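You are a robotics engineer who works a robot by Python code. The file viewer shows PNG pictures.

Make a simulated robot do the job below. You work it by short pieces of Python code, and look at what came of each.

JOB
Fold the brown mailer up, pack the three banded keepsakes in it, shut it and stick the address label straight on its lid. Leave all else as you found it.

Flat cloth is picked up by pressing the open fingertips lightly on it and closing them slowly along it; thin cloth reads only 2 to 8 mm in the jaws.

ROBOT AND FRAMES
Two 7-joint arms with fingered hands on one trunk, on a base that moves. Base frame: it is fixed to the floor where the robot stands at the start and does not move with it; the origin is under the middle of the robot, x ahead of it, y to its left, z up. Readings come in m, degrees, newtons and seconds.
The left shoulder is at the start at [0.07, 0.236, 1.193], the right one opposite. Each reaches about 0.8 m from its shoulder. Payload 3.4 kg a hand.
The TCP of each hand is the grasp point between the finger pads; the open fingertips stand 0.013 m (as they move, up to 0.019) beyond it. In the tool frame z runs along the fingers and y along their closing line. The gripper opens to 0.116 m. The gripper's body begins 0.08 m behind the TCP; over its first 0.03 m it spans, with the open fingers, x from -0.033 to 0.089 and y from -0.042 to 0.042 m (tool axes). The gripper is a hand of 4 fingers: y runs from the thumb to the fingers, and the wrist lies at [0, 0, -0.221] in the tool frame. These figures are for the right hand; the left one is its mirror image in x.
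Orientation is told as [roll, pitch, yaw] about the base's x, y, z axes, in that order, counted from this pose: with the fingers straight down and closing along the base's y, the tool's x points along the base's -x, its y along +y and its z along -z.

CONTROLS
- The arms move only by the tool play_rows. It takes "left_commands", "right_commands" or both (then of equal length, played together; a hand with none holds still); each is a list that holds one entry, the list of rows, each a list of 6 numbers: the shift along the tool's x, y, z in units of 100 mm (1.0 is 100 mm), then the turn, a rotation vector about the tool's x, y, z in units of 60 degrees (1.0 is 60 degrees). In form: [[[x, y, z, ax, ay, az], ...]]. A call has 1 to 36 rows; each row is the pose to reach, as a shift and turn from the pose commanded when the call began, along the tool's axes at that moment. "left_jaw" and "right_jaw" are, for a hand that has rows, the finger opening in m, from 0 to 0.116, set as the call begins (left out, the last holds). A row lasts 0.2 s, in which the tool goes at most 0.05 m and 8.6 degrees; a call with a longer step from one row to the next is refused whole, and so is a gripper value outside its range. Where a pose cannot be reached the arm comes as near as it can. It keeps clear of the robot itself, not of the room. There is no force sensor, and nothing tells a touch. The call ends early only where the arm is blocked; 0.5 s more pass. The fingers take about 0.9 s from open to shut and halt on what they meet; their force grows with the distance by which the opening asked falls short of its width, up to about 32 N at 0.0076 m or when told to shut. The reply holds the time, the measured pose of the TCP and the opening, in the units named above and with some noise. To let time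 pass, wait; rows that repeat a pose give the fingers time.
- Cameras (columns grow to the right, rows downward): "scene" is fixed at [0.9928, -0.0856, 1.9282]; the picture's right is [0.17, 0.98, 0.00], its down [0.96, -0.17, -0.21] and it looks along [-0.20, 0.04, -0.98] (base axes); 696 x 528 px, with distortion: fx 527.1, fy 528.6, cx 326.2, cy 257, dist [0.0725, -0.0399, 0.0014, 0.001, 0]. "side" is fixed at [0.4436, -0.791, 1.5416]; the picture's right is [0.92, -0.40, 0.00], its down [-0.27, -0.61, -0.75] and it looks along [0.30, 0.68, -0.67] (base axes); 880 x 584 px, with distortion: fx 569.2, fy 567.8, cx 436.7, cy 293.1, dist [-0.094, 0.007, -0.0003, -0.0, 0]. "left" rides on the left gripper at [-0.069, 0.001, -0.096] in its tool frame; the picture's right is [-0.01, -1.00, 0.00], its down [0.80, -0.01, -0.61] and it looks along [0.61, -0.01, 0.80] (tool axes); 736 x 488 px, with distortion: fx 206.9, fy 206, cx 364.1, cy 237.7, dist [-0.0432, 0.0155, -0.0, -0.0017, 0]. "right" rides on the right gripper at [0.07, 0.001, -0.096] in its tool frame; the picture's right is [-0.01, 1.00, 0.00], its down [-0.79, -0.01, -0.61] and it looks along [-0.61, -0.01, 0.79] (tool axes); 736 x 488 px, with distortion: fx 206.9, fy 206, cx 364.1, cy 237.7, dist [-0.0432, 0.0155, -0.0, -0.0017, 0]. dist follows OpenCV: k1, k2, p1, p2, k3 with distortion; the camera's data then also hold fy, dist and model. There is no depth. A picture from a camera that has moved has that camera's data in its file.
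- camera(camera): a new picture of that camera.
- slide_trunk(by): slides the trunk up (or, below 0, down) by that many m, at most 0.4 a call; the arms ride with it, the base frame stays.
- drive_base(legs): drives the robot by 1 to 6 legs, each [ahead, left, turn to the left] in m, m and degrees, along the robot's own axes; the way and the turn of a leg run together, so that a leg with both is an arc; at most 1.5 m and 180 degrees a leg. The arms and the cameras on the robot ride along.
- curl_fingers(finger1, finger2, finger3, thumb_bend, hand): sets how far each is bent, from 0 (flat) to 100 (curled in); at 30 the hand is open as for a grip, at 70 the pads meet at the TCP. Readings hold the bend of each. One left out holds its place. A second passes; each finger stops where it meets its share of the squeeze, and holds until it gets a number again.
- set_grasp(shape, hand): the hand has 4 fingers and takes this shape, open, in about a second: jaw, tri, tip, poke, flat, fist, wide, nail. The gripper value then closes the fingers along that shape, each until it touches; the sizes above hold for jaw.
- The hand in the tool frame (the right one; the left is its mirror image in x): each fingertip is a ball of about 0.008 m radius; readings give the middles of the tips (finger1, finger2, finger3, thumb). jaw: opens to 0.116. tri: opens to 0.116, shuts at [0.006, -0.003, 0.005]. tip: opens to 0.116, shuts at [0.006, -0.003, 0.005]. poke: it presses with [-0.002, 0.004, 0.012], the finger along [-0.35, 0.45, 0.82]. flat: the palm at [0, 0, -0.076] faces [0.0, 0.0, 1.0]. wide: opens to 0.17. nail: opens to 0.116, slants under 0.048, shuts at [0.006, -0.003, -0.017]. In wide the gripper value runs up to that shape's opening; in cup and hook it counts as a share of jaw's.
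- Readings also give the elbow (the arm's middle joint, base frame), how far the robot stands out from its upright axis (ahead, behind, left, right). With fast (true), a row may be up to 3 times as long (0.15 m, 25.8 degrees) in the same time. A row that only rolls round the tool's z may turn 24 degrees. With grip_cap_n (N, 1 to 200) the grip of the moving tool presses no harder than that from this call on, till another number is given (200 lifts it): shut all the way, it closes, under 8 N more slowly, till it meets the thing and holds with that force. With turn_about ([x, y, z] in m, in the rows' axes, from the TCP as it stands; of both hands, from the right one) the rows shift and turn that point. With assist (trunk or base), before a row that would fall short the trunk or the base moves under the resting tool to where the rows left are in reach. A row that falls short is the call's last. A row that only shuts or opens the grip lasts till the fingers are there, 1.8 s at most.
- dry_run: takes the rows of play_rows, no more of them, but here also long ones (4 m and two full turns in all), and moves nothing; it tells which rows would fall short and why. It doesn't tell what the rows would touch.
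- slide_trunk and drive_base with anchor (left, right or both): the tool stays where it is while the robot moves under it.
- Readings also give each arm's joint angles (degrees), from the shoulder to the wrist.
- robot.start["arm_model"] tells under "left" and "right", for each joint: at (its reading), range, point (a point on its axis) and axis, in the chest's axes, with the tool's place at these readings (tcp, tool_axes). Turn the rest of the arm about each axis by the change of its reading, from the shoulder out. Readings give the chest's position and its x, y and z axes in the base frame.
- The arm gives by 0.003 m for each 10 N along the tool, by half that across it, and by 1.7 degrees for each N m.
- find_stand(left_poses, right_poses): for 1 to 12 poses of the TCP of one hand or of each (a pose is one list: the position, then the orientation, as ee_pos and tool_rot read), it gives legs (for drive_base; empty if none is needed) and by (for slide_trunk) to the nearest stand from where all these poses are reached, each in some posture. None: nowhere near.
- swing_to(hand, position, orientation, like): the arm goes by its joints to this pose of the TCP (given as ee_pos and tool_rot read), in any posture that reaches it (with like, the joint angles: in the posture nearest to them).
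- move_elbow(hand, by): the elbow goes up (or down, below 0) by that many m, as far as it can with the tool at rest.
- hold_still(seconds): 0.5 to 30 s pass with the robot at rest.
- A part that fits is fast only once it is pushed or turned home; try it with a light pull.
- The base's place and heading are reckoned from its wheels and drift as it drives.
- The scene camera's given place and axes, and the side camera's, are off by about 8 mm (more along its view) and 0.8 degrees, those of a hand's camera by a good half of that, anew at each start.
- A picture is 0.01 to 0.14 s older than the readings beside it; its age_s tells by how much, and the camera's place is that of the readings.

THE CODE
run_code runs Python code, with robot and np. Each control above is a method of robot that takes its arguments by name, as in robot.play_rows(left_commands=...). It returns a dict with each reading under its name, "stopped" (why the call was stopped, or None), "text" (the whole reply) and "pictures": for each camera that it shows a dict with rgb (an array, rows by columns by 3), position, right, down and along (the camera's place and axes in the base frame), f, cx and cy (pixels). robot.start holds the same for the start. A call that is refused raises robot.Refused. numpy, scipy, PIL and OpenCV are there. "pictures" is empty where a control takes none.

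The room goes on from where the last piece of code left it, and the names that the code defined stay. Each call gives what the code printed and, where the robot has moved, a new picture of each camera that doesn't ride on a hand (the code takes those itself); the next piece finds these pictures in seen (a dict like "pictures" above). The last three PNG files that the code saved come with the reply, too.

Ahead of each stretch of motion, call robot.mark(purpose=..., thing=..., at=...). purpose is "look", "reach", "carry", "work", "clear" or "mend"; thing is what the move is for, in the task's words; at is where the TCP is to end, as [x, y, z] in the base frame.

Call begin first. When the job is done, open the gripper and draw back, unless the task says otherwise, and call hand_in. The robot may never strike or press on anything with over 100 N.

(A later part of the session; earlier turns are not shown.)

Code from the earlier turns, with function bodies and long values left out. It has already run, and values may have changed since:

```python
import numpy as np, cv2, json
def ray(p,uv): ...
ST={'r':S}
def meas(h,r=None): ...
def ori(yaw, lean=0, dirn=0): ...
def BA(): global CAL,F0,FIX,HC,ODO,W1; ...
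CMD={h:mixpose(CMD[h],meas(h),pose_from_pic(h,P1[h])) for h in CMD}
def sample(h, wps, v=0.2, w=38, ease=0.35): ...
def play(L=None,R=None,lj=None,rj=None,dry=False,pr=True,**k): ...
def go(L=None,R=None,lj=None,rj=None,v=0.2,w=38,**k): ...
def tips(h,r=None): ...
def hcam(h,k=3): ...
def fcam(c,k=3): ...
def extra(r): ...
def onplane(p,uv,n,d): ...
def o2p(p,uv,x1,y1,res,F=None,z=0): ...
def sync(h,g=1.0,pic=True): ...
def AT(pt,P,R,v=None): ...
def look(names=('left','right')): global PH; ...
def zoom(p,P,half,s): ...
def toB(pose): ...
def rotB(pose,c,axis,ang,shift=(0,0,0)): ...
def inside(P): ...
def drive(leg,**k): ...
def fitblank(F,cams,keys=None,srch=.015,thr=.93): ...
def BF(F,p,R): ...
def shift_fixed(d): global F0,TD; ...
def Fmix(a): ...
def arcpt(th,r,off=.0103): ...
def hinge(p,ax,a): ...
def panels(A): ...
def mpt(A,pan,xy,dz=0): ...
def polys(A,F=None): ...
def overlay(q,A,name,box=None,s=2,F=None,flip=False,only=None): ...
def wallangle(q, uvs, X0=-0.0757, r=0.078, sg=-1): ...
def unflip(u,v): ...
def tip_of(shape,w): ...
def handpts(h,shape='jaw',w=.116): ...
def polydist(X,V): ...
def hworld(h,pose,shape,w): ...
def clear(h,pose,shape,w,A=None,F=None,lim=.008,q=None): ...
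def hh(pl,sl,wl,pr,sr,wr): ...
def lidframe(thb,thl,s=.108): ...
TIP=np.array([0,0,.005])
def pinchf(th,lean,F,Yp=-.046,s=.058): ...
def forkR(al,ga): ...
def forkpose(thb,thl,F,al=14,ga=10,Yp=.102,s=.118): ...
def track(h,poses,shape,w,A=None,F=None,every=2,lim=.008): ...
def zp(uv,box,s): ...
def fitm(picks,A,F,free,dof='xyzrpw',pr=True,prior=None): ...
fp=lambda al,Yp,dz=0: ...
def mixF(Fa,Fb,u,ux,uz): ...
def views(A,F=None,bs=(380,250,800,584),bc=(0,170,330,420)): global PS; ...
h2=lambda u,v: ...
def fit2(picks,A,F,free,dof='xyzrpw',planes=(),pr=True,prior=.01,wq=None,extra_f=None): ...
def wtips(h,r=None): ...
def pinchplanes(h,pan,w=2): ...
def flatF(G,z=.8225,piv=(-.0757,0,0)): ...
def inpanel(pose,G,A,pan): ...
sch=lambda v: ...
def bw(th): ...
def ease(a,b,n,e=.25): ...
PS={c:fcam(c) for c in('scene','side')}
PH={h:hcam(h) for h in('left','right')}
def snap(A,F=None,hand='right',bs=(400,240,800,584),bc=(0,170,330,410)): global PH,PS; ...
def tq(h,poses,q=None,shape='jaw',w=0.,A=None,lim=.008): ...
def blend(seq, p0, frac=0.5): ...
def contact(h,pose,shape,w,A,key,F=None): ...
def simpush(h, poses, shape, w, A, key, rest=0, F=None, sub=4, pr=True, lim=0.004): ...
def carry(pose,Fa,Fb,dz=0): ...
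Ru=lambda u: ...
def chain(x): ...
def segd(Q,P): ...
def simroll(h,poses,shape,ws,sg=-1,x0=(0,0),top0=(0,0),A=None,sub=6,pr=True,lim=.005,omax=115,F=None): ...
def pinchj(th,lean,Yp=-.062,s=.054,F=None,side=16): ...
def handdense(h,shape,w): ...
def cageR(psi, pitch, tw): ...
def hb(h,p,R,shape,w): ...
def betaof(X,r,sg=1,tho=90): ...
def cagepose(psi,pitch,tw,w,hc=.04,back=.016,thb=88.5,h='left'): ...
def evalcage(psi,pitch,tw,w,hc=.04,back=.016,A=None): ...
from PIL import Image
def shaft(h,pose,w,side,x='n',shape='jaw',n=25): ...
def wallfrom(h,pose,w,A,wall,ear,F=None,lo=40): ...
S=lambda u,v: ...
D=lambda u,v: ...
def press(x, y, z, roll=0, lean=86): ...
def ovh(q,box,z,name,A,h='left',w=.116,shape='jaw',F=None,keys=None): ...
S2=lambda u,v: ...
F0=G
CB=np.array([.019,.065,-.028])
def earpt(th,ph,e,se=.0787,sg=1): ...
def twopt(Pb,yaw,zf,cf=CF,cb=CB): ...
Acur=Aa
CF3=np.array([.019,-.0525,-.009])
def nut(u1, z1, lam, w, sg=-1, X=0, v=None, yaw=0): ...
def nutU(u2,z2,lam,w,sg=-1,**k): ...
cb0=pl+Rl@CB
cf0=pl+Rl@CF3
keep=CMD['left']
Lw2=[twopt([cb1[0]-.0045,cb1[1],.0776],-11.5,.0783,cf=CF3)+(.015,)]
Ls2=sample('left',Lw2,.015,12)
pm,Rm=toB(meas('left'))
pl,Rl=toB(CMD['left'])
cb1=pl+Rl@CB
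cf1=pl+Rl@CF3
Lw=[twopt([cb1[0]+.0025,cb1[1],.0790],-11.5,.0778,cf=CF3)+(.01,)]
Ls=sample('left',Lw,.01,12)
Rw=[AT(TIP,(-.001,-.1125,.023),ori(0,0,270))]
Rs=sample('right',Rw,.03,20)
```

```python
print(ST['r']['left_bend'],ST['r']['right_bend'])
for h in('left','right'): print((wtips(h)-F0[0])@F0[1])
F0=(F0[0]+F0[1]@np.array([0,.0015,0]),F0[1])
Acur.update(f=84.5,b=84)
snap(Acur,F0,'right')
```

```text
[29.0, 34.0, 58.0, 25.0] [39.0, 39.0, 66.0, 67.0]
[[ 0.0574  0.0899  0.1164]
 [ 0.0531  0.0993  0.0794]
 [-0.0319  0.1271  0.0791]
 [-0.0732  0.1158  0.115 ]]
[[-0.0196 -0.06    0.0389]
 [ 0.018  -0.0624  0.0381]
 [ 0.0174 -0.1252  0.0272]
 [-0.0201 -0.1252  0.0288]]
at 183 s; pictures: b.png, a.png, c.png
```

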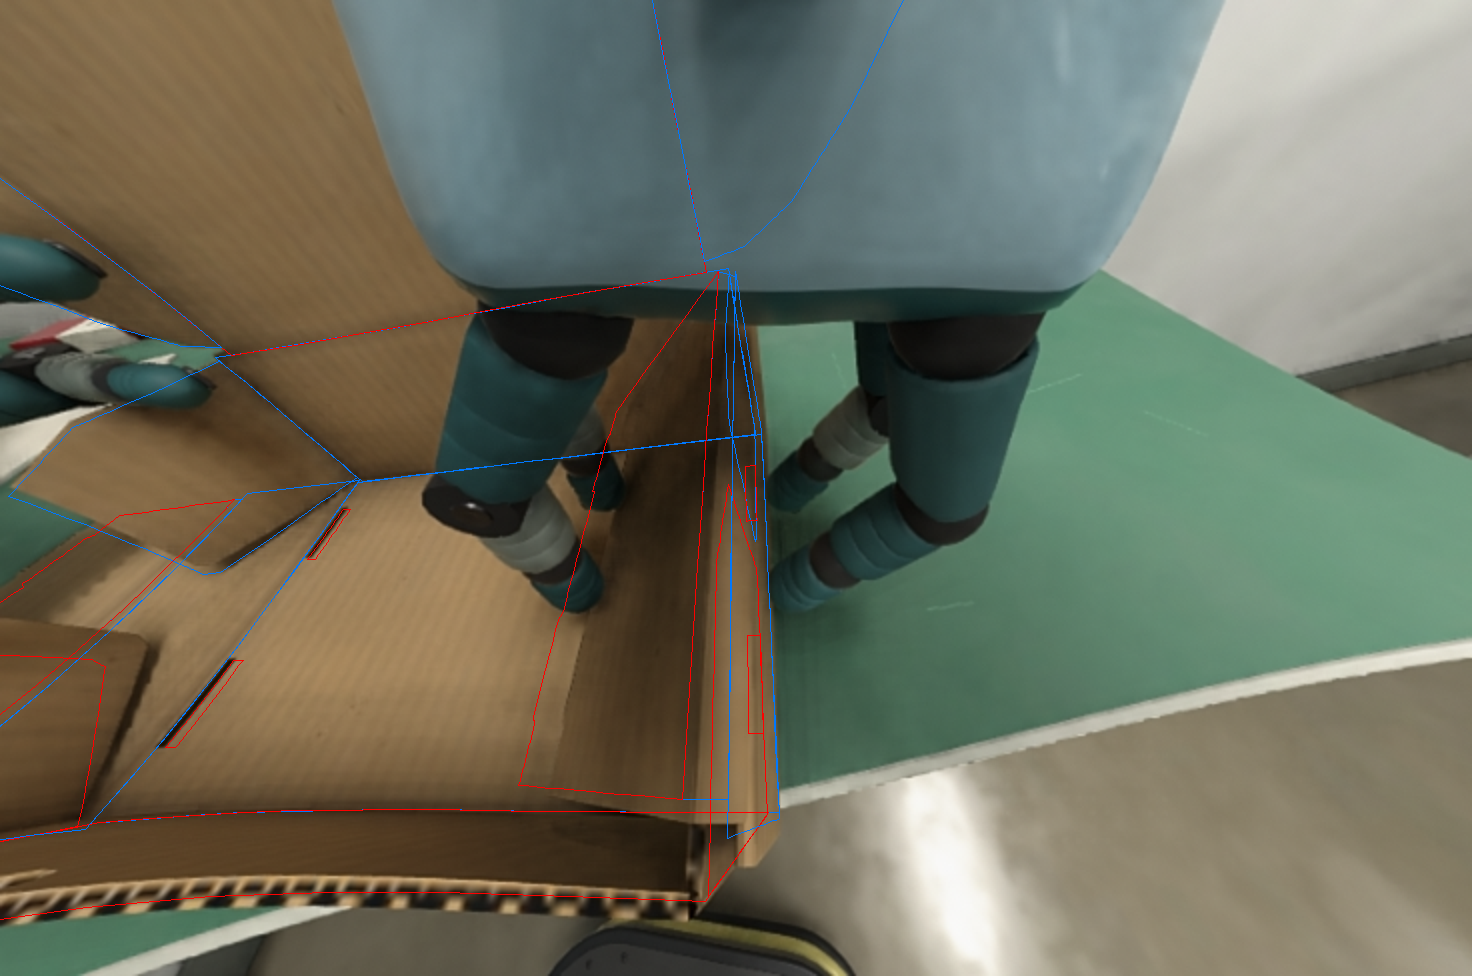

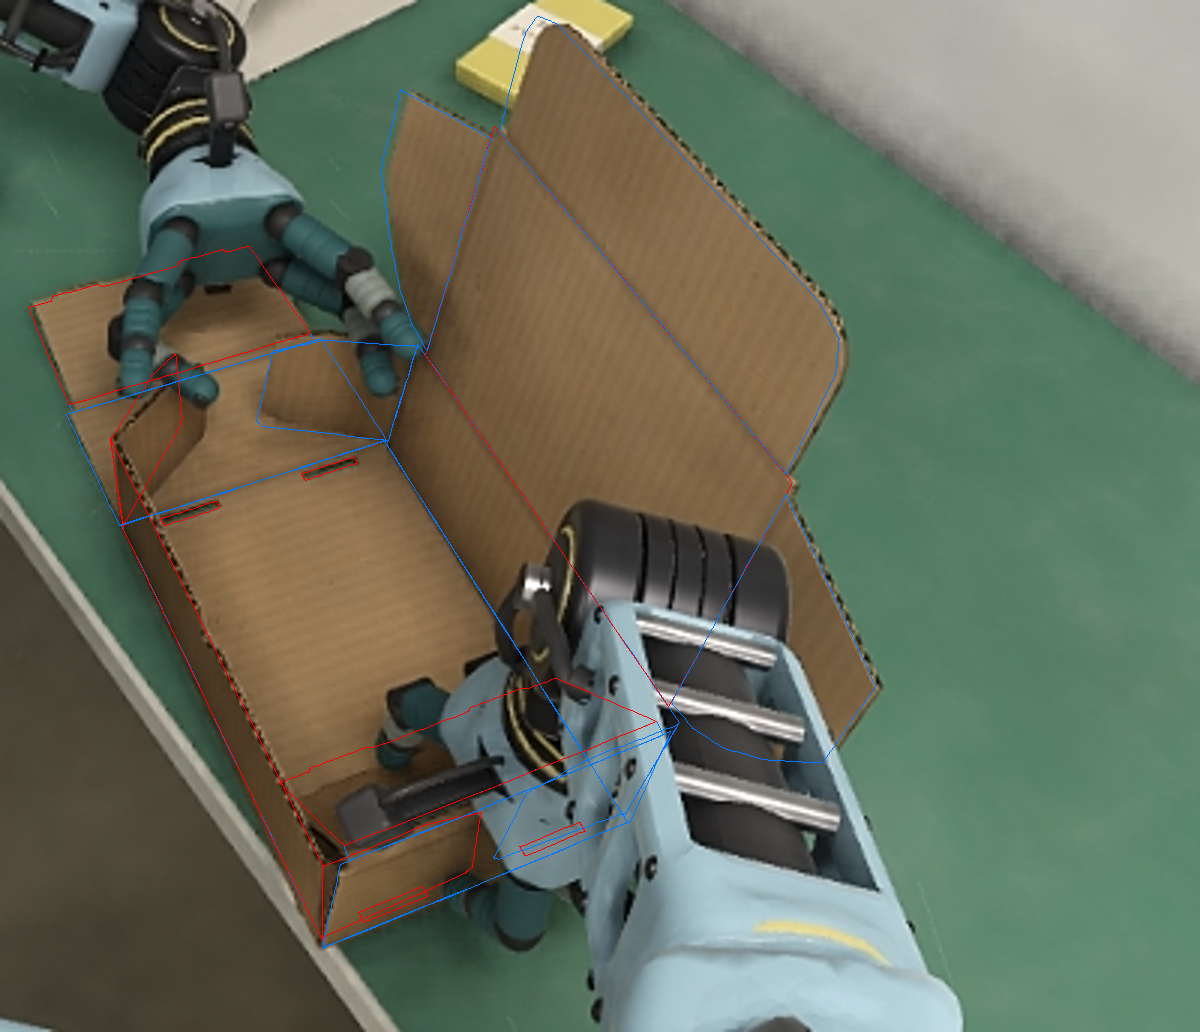

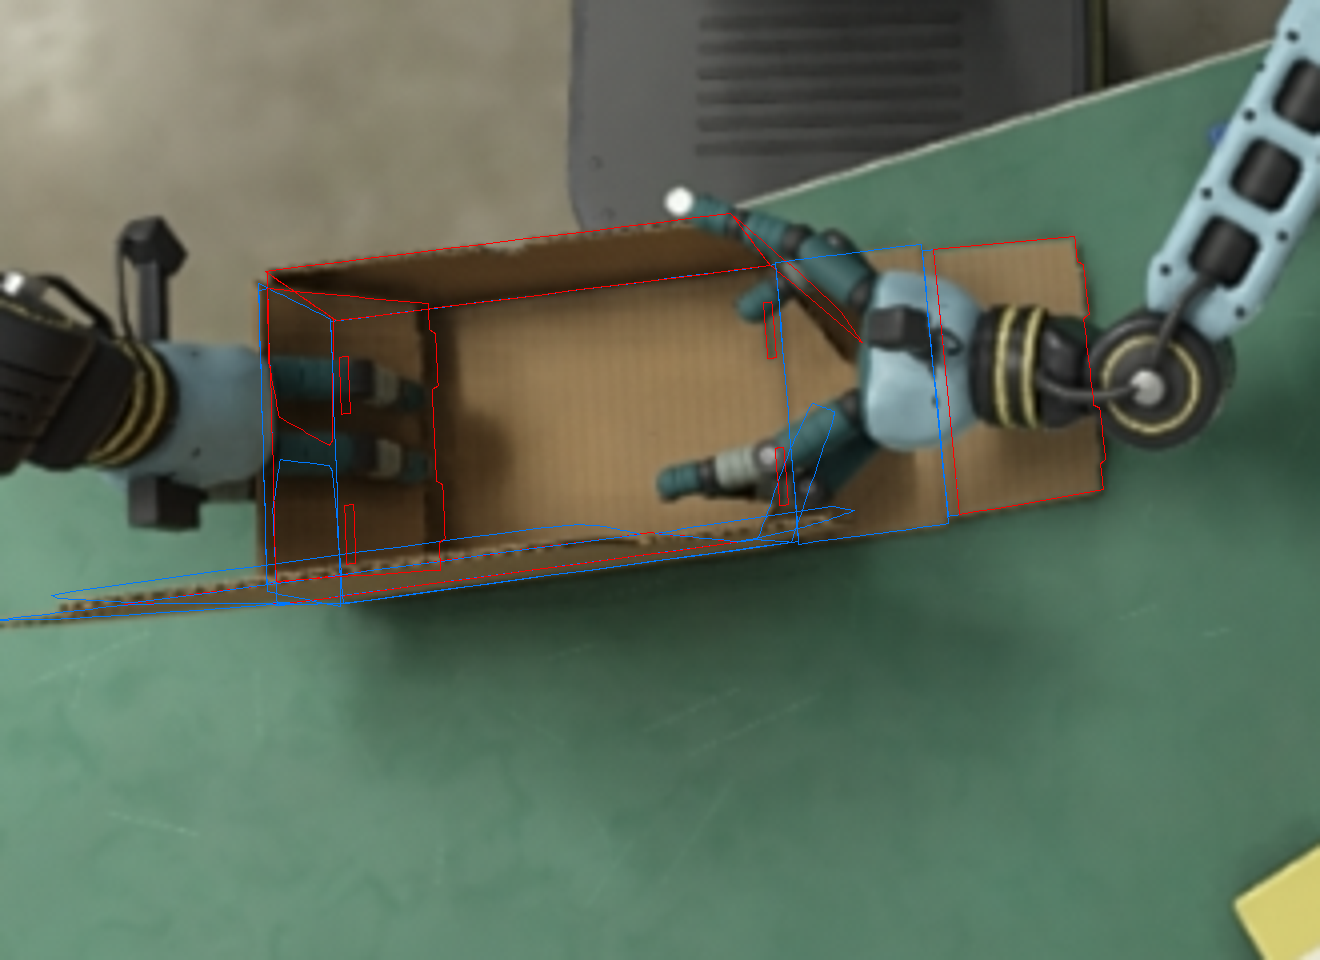

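```python
Rw=[AT(TIP,(-.001,-.1135,.023),ori(0,0,270))]
Rs=sample('right',Rw,.03,20,ease=.15); print(len(Rs))
robot.mark(purpose='work',thing='right side wall of the mailer',at=list(map(float,Rw[-1][0])))
play(None,Rs,rj=0.0,grip_cap_n=16)
print(ST['r']['left_bend'],ST['r'].get('right_bend'))
for h in('left','right'): print((wtips(h)-F0[0])@F0[1])
Acur.update(sR=88,iR=88)
snap(Acur,F0,'right')
```

```text
4
left B [-0.0067  0.1079  0.0978] err mm [ 0.9 -0.2  1.7] rot [ 0.2  0.1 -0.1] open 0.1176 q [ 38.  55. -67.  88. -22.  64. 159.]
right B [-0.0021 -0.1153  0.0272] err mm [-1.1 -1.8 -0.8] rot [0.1 0.2 0. ] open 0.0035 q [ 103.   30. -128.  102.  -84.   57.  151.]
t 184.6 stopped None
[29.0, 35.0, 59.0, 25.0] [56.0, 56.0, 78.0, 70.0]
[[ 0.0576  0.0885  0.1164]
 [ 0.0519  0.0985  0.0791]
 [-0.0316  0.1261  0.0792]
 [-0.0728  0.1152  0.1153]]
[[-0.0211 -0.0857  0.0229]
 [ 0.017  -0.0862  0.0226]
 [ 0.017  -0.1062  0.0269]
 [-0.0216 -0.1075  0.0272]]
at 185 s; pictures: scene, side, b.png, a.png, c.png
```

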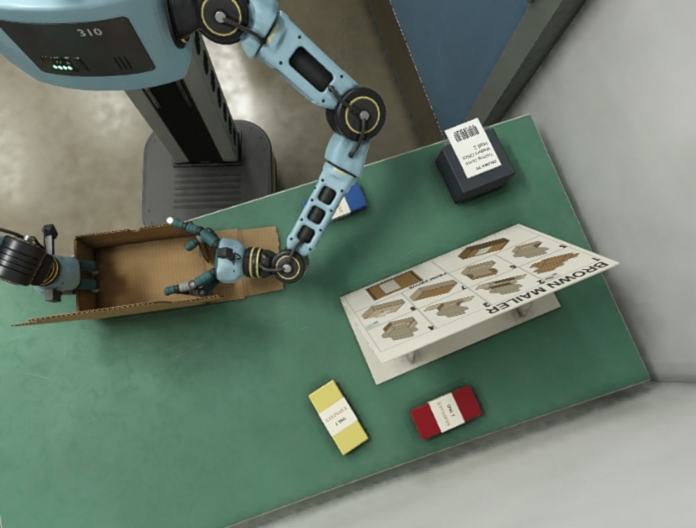

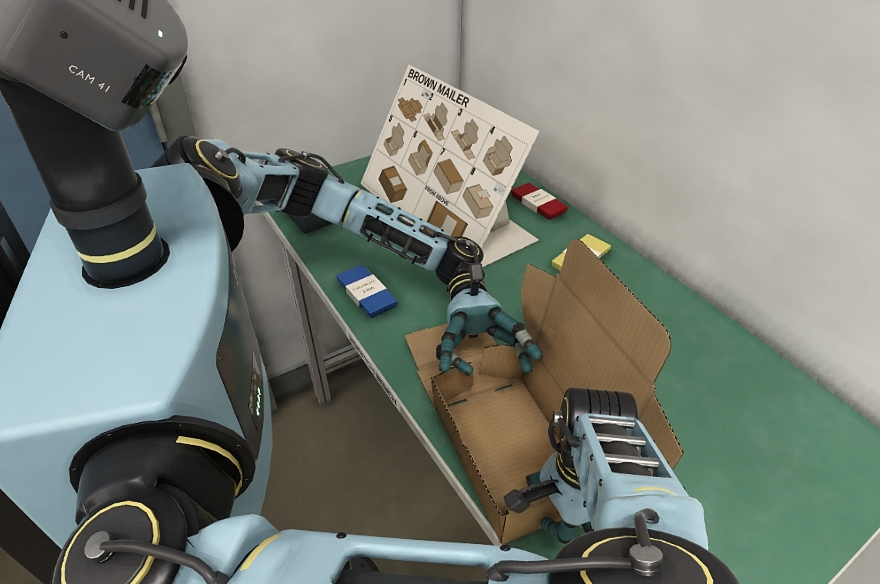

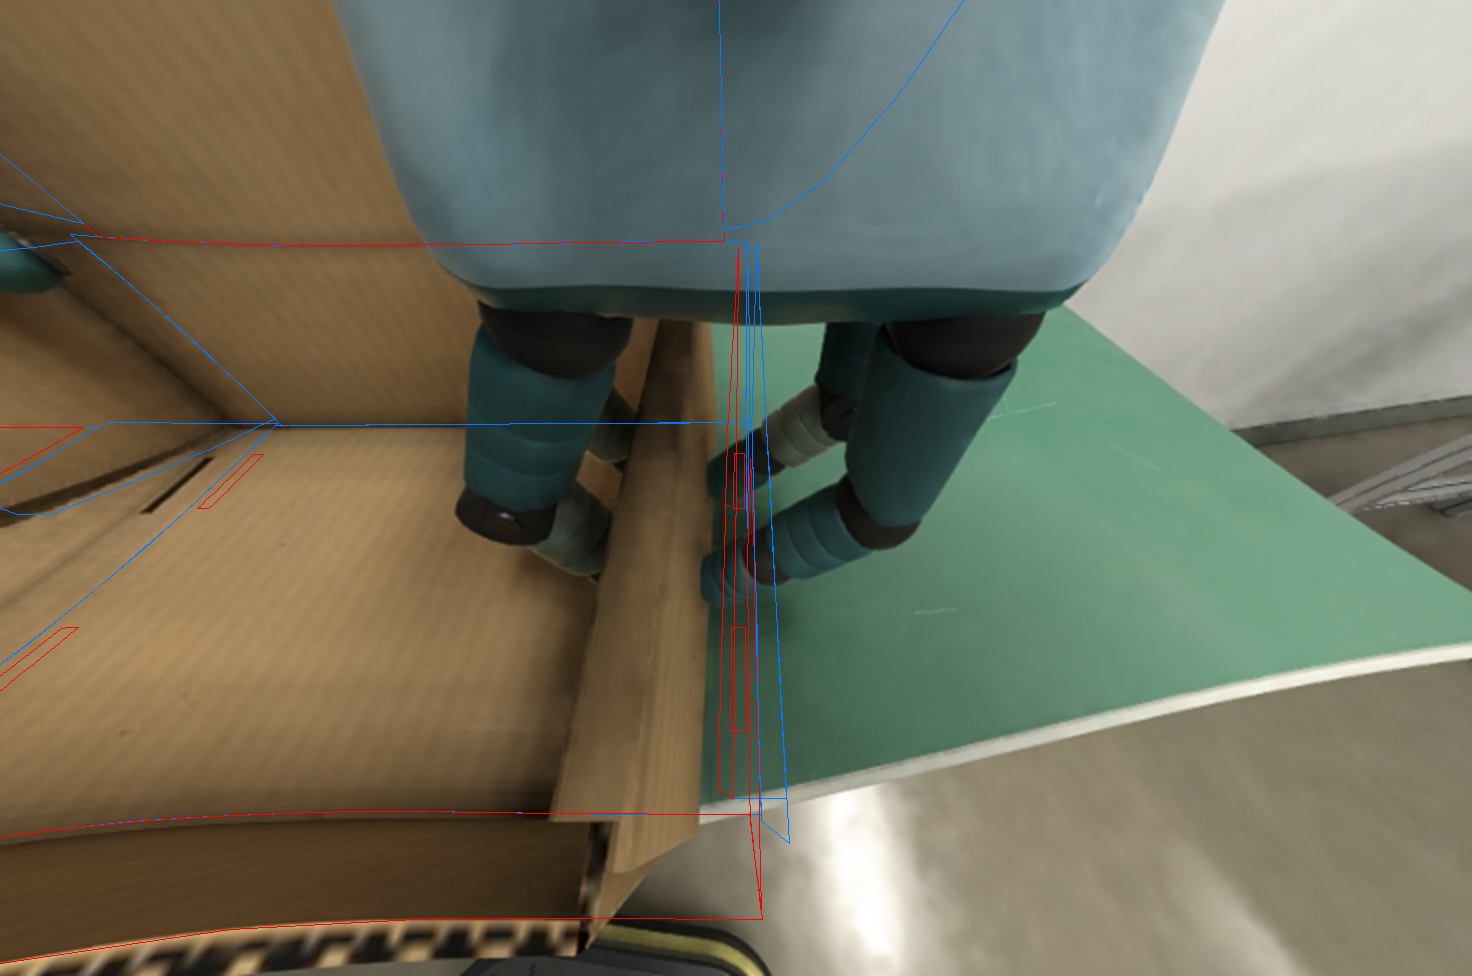

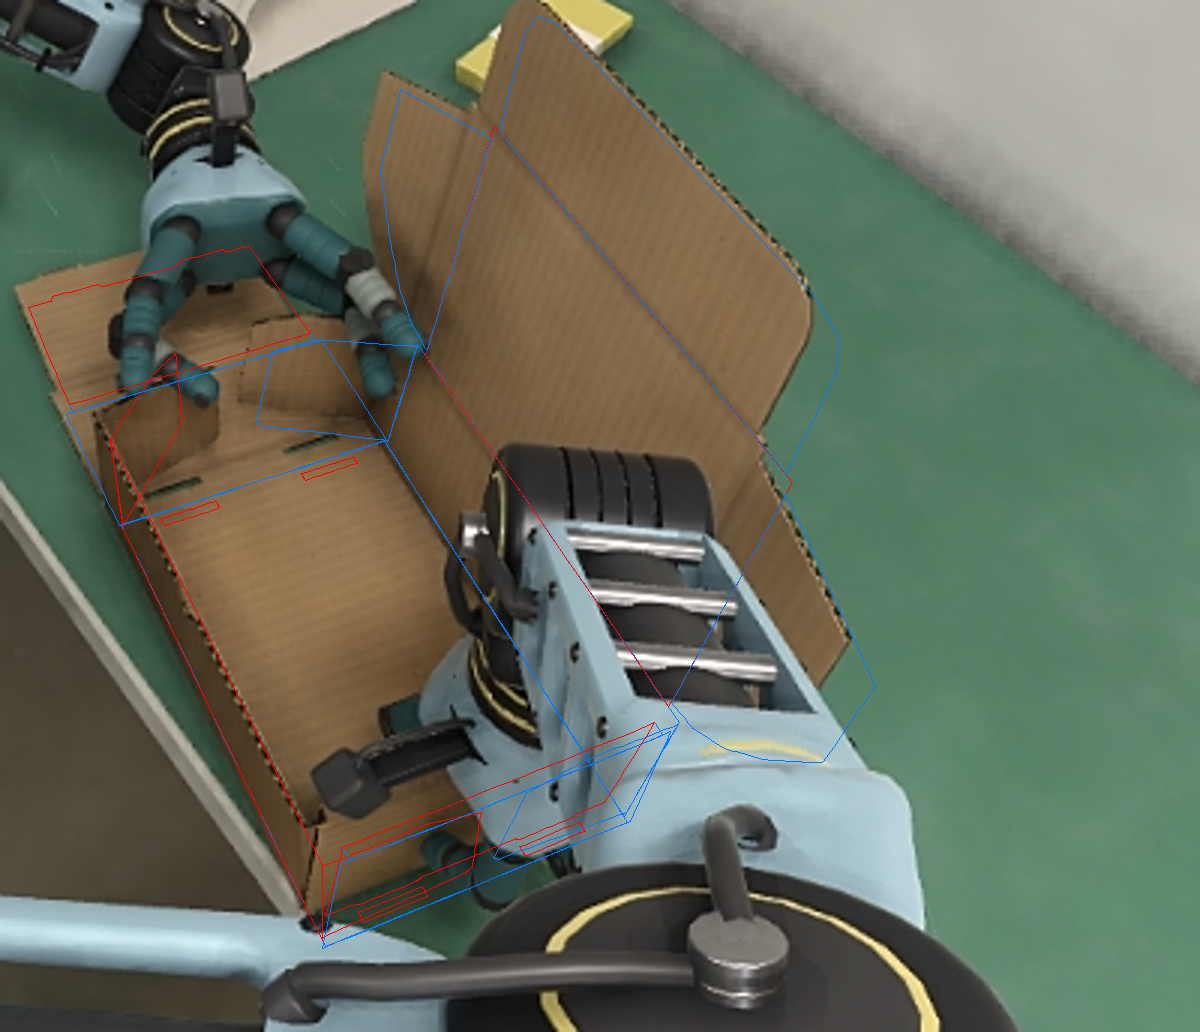

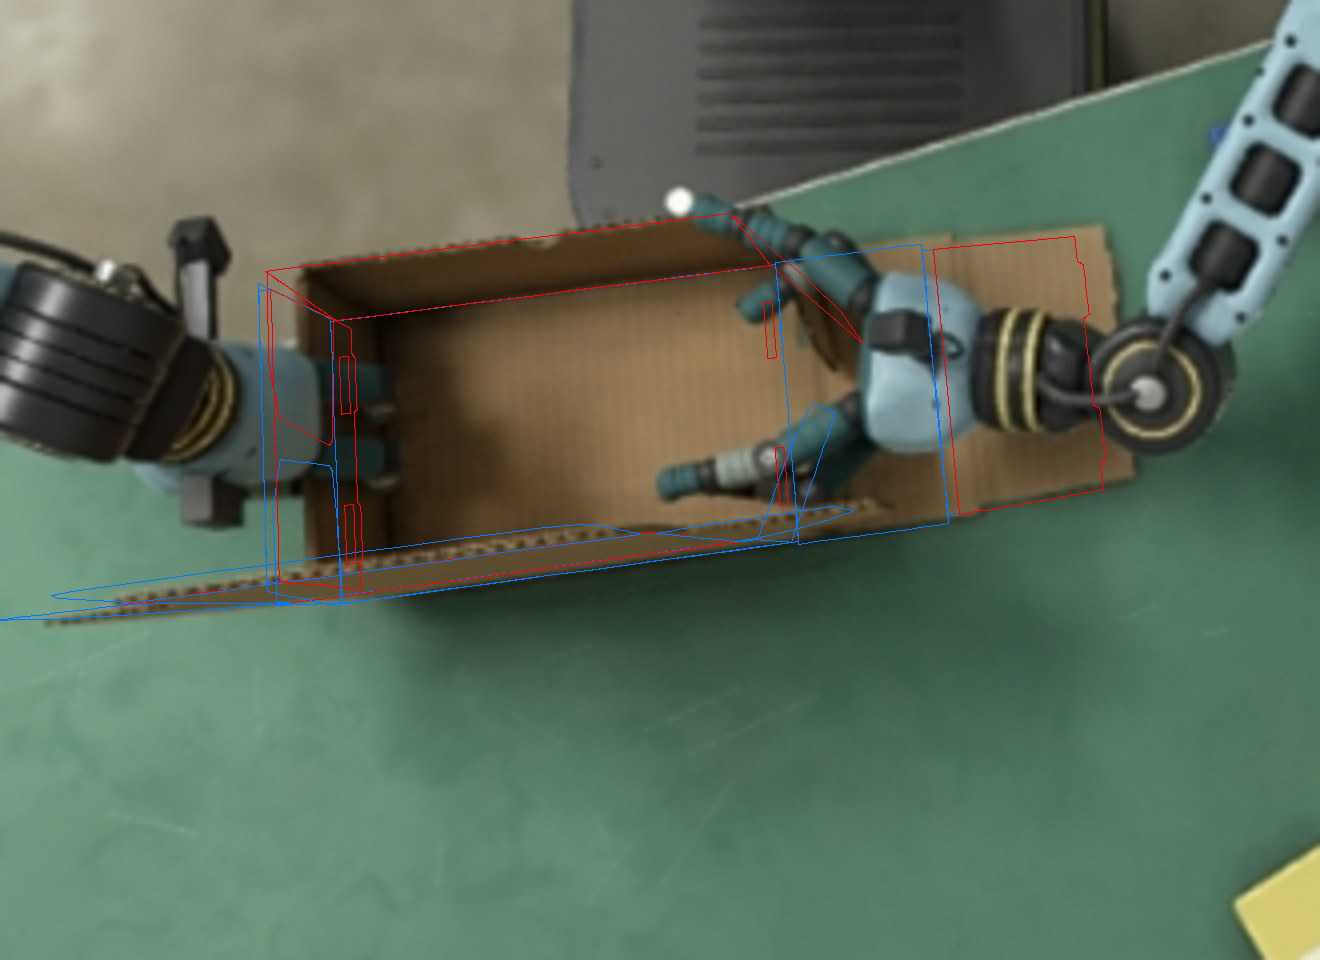

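```python
Ft=(F0[0]+F0[1]@np.array([0,.0175,0]),F0[1])
At={**Acur,'sR':90,'iR':90,'fL':80,'bL':75}
overlay(PH['left'],At,'a.png',(230,110,420,240),7,F=Ft,only=['none'])
overlay(PH['left'],At,'b.png',F=Ft,s=2)
overlay(PS['side'],At,'c.png',(400,240,800,584),3,F=Ft)
```

```text
at 185 s; pictures: a.png, b.png, c.png
```

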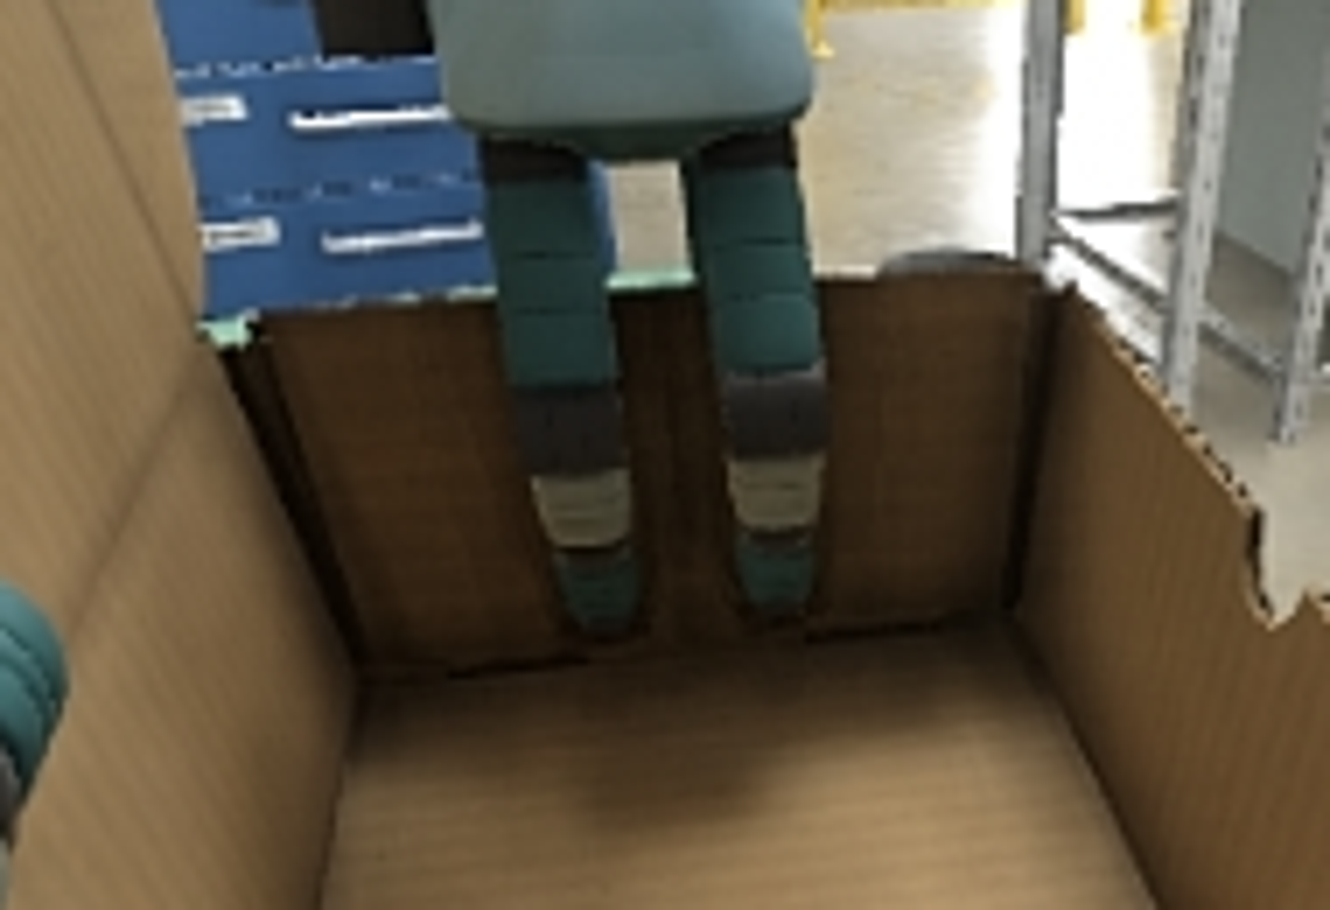

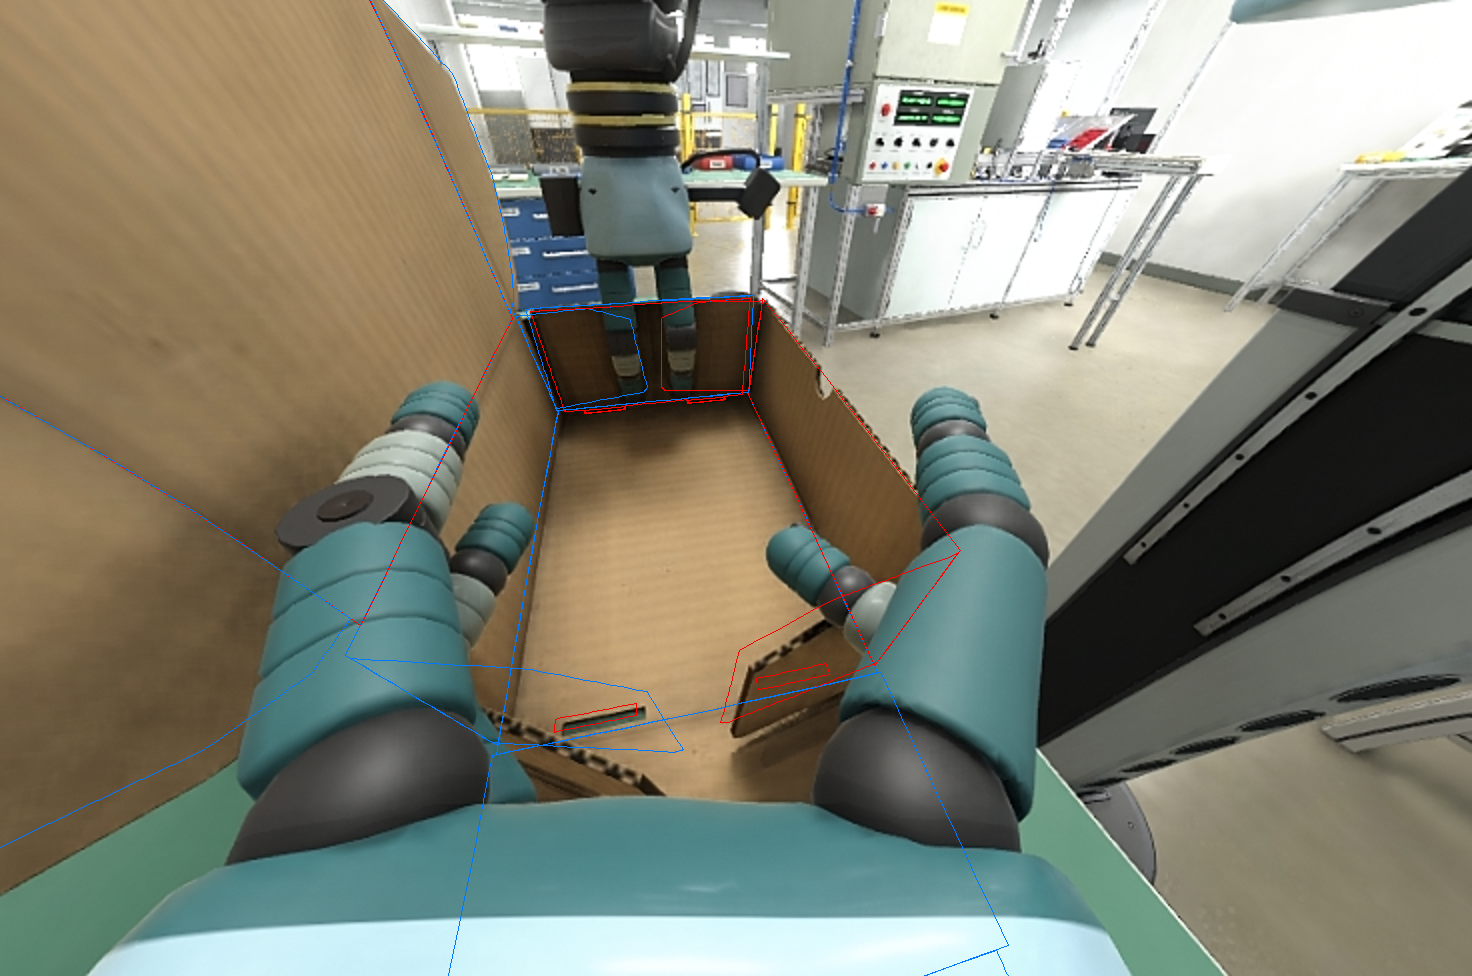

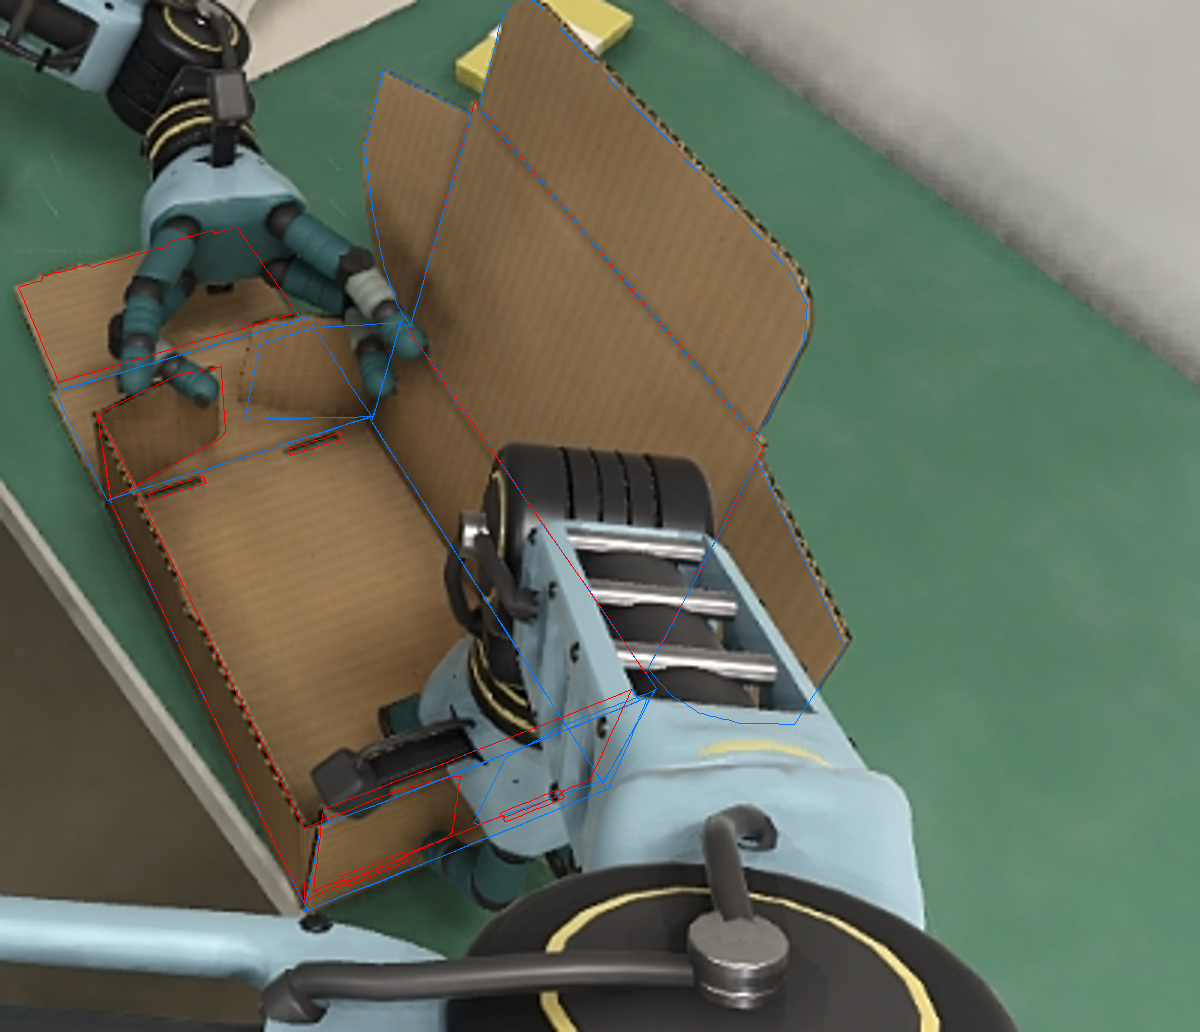

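```python
ql=hcam('left',8); im=ql['rgb'].astype(float)
Image.fromarray(np.clip((im[140:220,250:400]/255)**.6*330,0,255).astype('uint8')).resize((1500,800),Image.BICUBIC).save('a.png')
np.set_printoptions(linewidth=200)
print(im[198:212,283:372:4].sum(2).astype(int))
qr=PH['right']
overlay(qr,At,'b.png',(360,0,520,160),7,F=Ft,flip=True)
overlay(PS['side'],At,'c.png',(490,490,580,555),14,F=Ft,only=['none'])
```

```text
[[ 64  63  85  81  80  74  81  33  48  48  68  50  61  59  45  29  71  74  71  64  49  34  48]
 [ 60  57  83  83  83  71  80  26  51  40  65  50  57  59  42  46  64  53  43  20  18  38  55]
 [ 57  57  79  77  73  67  68  33  35  36  62  50  59  62  56  60  43  24  29  38  47  54  57]
 [ 55  48  67  65  63  62  63  45  20  35  59  52  55  57  62  55  31  44  58  75  76  60  60]
 [ 47  42  57  60  60  59  65  48  55  62  54  58  52  56  60  57  67  75  75  72  76  66  67]
 [ 39  39  56  65  72  61  59  30  69  60  54  56  62  68  70  67  76  80  83  82  85  76  74]
 [ 36  39  41  66  53  32  31  19  53  57  69  69  66  67  73  76  79  84  93  85  87  86  80]
 [ 49  55  53  52  24  15  36  65  76  69  74  65  70  72  76  84  85  91  98  94 101 108  93]
 [ 42  47  51  16  47  71  82  80  73  65  74  73  77  91  83  86 100  97 111 108 108 114  95]
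 [ 34  33  47  68  76  80  84  89  79  77  76  80  91  95  89  95 113 114 117 112 114 124 109]
 [ 44  53  58  64  62  76  84  89  86  76  76  83 101 103  98  95 114 115 122 120 134 144 122]
 [ 47  55  56  69  74  86  92  91  84  81  88  96 110 109 103 105 127 132 135 131 143 156 138]
 [ 50  61  69  75  79  88  99 100  92  89 106 112 111 119 111 121 135 135 141 134 154 179 160]
 [ 59  67  76  83  91  96 110 115 102 100 112 116 124 132 128 138 138 143 153 153 178 202 182]]
at 185 s; pictures: a.png, b.png, c.png
```

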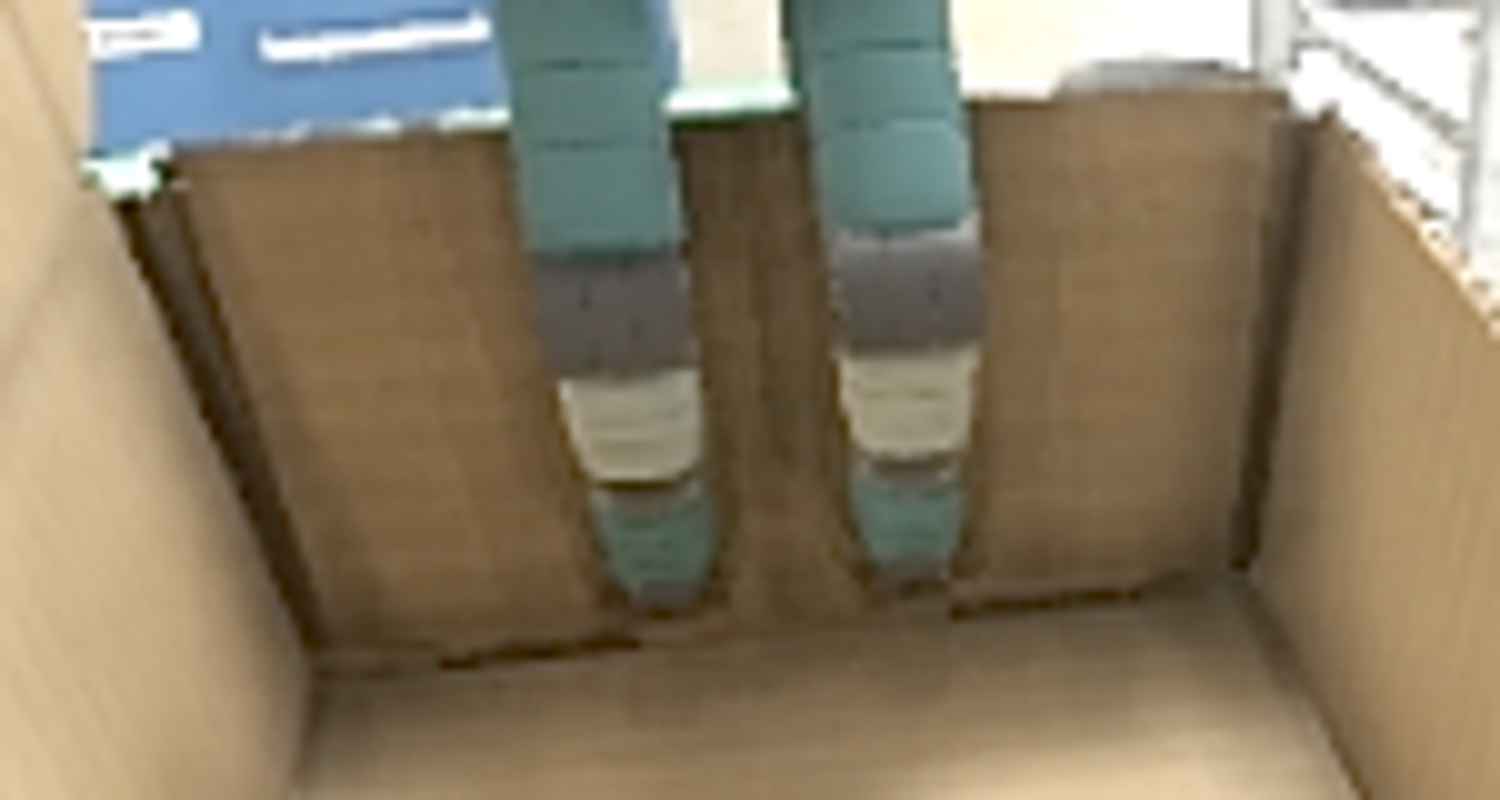

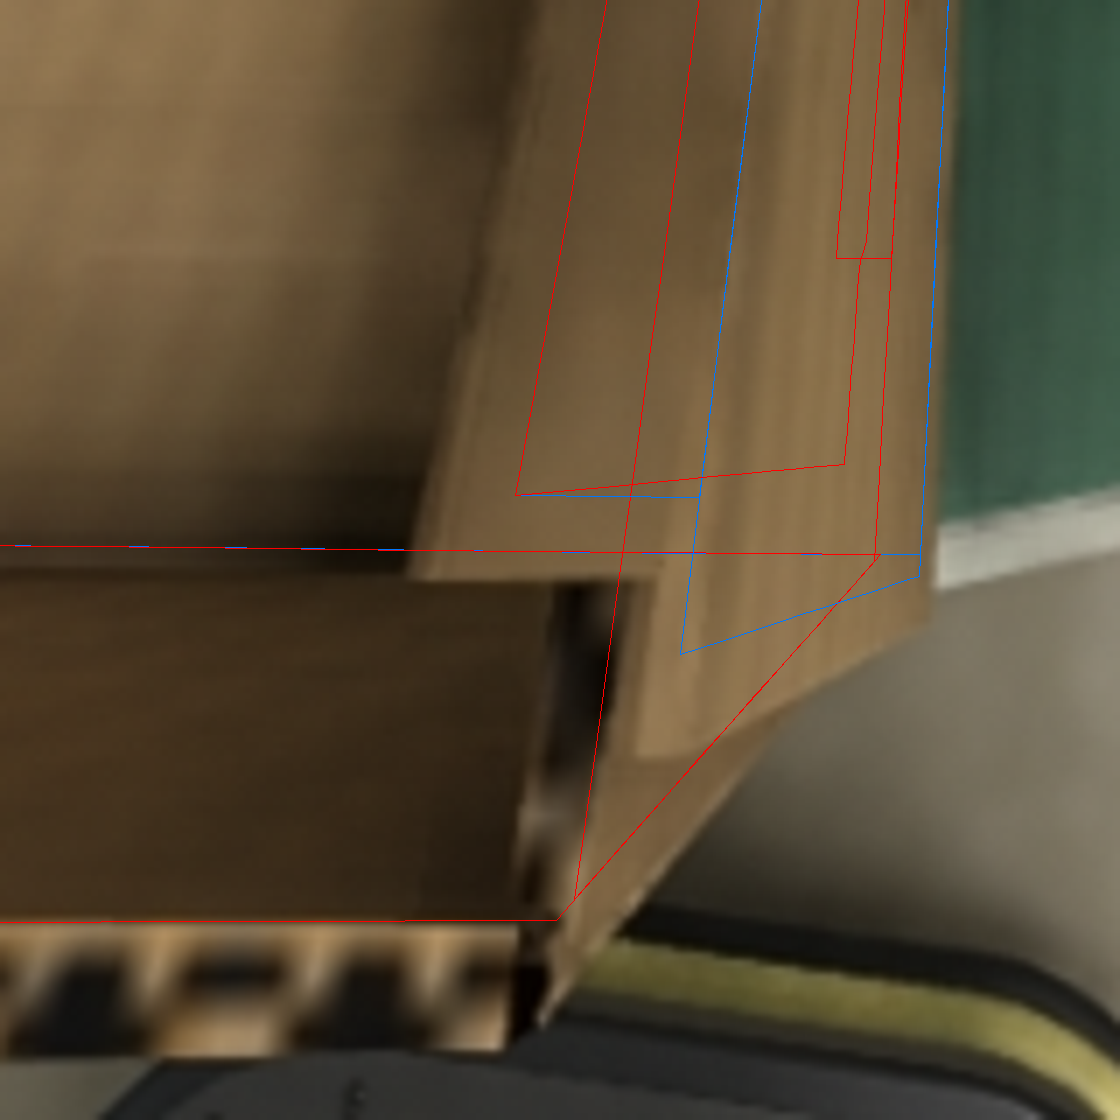

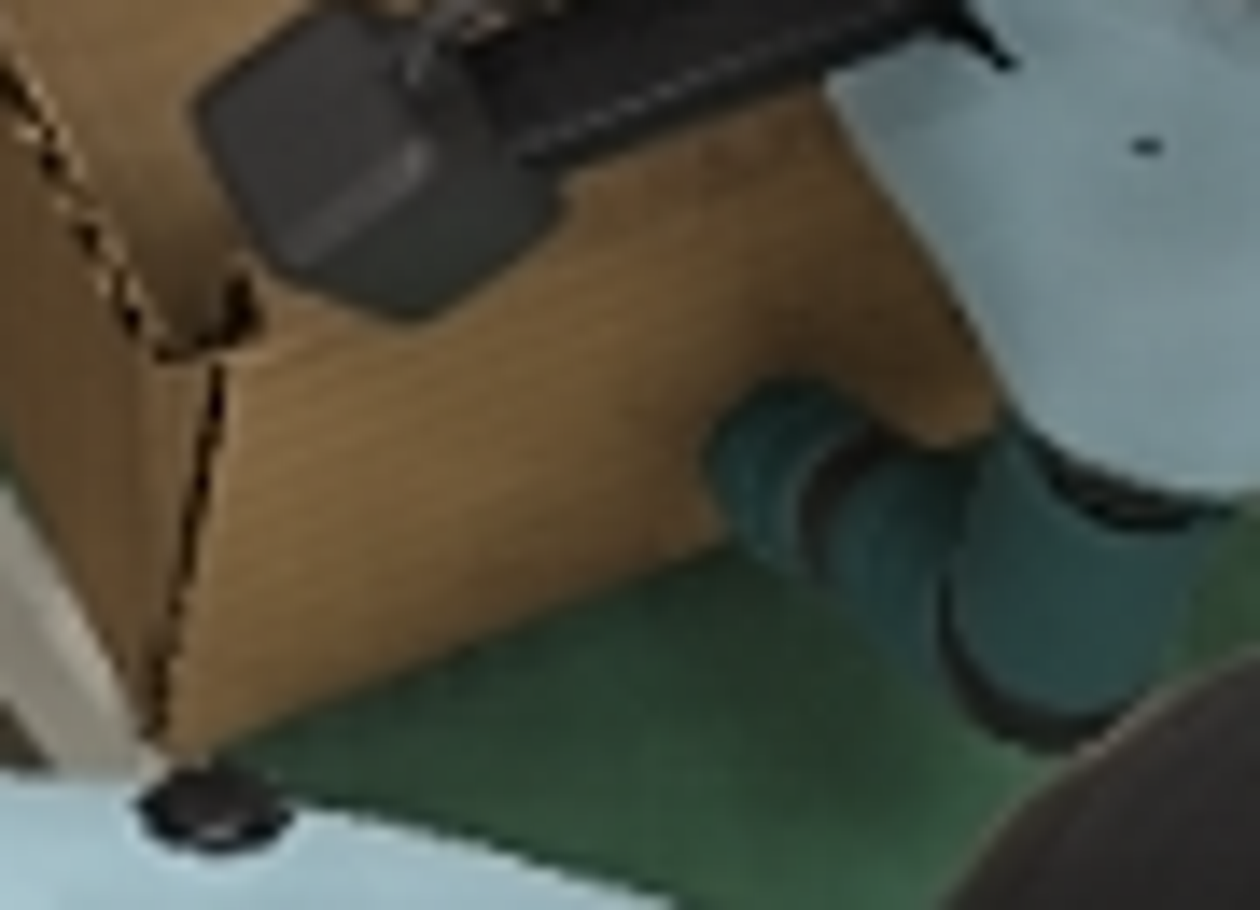

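```python
print(ST['r']['text']); print([k for k in ST['r'].keys()])
bx=(360,0,520,160); U=lambda u,v:zp((1119-u,1119-v),bx,7)
c=(qr['position']-Ft[0])@Ft[1]; print('cam',c)
def onplane(q,uv,ax,val,F):
    d=ray(q,uv)[0]@F[1]; c=(q['position']-F[0])@F[1]; return c+d*(val-c[ax])/d[ax]
for nm,uv,z in(('o top in',(637,757),.079),('o top out',(700,757),.079),('junction',(655,578),.080),('strip in',(408,578),.080),('strip in',(408,578),.083),('o bottom',(932,620),-.002),('f top in',(517,925),.0775),('f top out',(505,1050),.0775),('ear in',(553,590),.076),('ear out',(617,590),.076)):
    print(nm,onplane(qr,U(*uv),2,z,Ft))
```

```text
t: 184.6
left_ee_pos: [0.7319, -0.3391, 0.9203]
left_tool_rot: [-2.8, -85.8, -101.5]
left_opening: 0.1176
left_shape: fingers
left_bend: [29.0, 35.0, 59.0, 25.0]
left_fingertips: [[-0.0192, 0.0668, 0.0048], [0.0186, 0.0593, -0.0011], [0.0196, -0.028, -0.0114], [-0.0177, -0.0663, 0.0048]]
left_joint angles: [38.3, 54.7, -66.7, 88.2, -22.4, 63.5, 158.7]
left_elbow: [0.5589, 0.0383, 1.0604]
right_ee_pos: [0.7258, -0.5623, 0.8497]
right_tool_rot: [0.1, 0.2, -2.7]
right_opening: 0.0035
right_shape: jaw
right_bend: [56.0, 56.0, 78.0, 70.0]
right_fingertips: [[0.019, 0.0296, 0.0044], [-0.0191, 0.0291, 0.0046], [-0.0191, 0.0091, 0.0002], [0.0195, 0.0078, 0.0001]]
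right_joint angles: [103.2, 29.5, -127.9, 102.2, -84.0, 57.3, 151.1]
right_elbow: [0.5673, -0.7643, 1.2325]
right joints allow a turn about the tool's z of: [20.0, -320.0]
trunk travel left (down, up): [-0.7, 0.24]
robot x, y, heading: [0.3007, -0.3727, -8.6]
stands out: [0.498, 0.263, 0.516, 0.425]
chest position: [0.307, -0.3725, 1.1934]
chest axes: [[0.989, -0.1479, -0.0026], [0.1479, 0.989, -0.0003], [0.0026, -0.0001, 1.0]]
['stopped', 'text', 't', 'left_ee_pos', 'left_tool_rot', 'left_opening', 'left_shape', 'left_bend', 'left_fingertips', 'left_joint angles', 'left_elbow', 'right_ee_pos', 'right_tool_rot', 'right_opening', 'right_shape', 'right_bend', 'right_fingertips', 'right_joint angles', 'right_elbow', "right joints allow a turn about the tool's z of", 'trunk travel left (down, up)', 'robot x, y, heading', 'stands out', 'chest position', 'chest axes', 'pictures']
cam [-0.0736 -0.1305  0.136 ]
o top in [-0.0794 -0.1171  0.079 ]
o top out [-0.0794 -0.119   0.079 ]
junction [-0.0751 -0.1171  0.08  ]
strip in [-0.0752 -0.1095  0.08  ]
strip in [-0.0751 -0.1106  0.083 ]
o bottom [-0.0797 -0.119  -0.002 ]
f top in [-0.0833 -0.1139  0.0775]
f top out [-0.0857 -0.1141  0.0775]
ear in [-0.0756 -0.1129  0.076 ]
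ear out [-0.0755 -0.115   0.076 ]
at 185 s; pictures: none, as the robot has not moved
```

```python
F0=Ft; Acur=dict(At); Acur.update(f=84,b=83.5,fL=76,bL=68)
print(HC['right']['position'],HC['left']['position'])
PC=np.array([0,.0189,.0023]); pr_,Rr_=toB(CMD['right']); pc=pr_+Rr_@PC; print(pc)
Rw=[AT(PC,pc+[0,0,-.003],ori(0,20,90))]
Rs=sample('right',Rw,.03,22); print(len(Rs))
track('right',Rs,'jaw',.005,Acur,F0,every=3)
play(None,Rs,dry=True)
```

```text
[ 0.0723  0.0032 -0.1083] [-0.0713 -0.0083 -0.0914]
[-0.001  -0.1121  0.0257]
7
  r 0 [ 103.   28. -128.  101.  -84.   58.  151.] 0.0 0.0 ['fR:mid+c -9', 'bR:mid+n -9', 'oR:mid+c -7', 'sR:prox+c 3', 'iR:mid+n -9']
  r 3 [ 104.   19. -129.   98.  -85.   66.  158.] 0.0 0.0 ['fR:mid+c -9', 'bR:mid+n -9', 'oR:tip+n -6', 'iR:mid+c -7']
  r 6 [ 104.   12. -130.   94.  -84.   71.  161.] 0.0 0.0 ['fR:mid+c -9', 'bR:mid+n -9', 'oR:tip+c -6', 'iR:mid+c -8']
7 rows: every row is in reach
right fingertips at the last pose, as now bent (base frame): [[0.708, -0.532, 0.839], [0.746, -0.533, 0.839], [0.745, -0.551, 0.85], [0.707, -0.55, 0.85]]
at 185 s; pictures: scene, side
```

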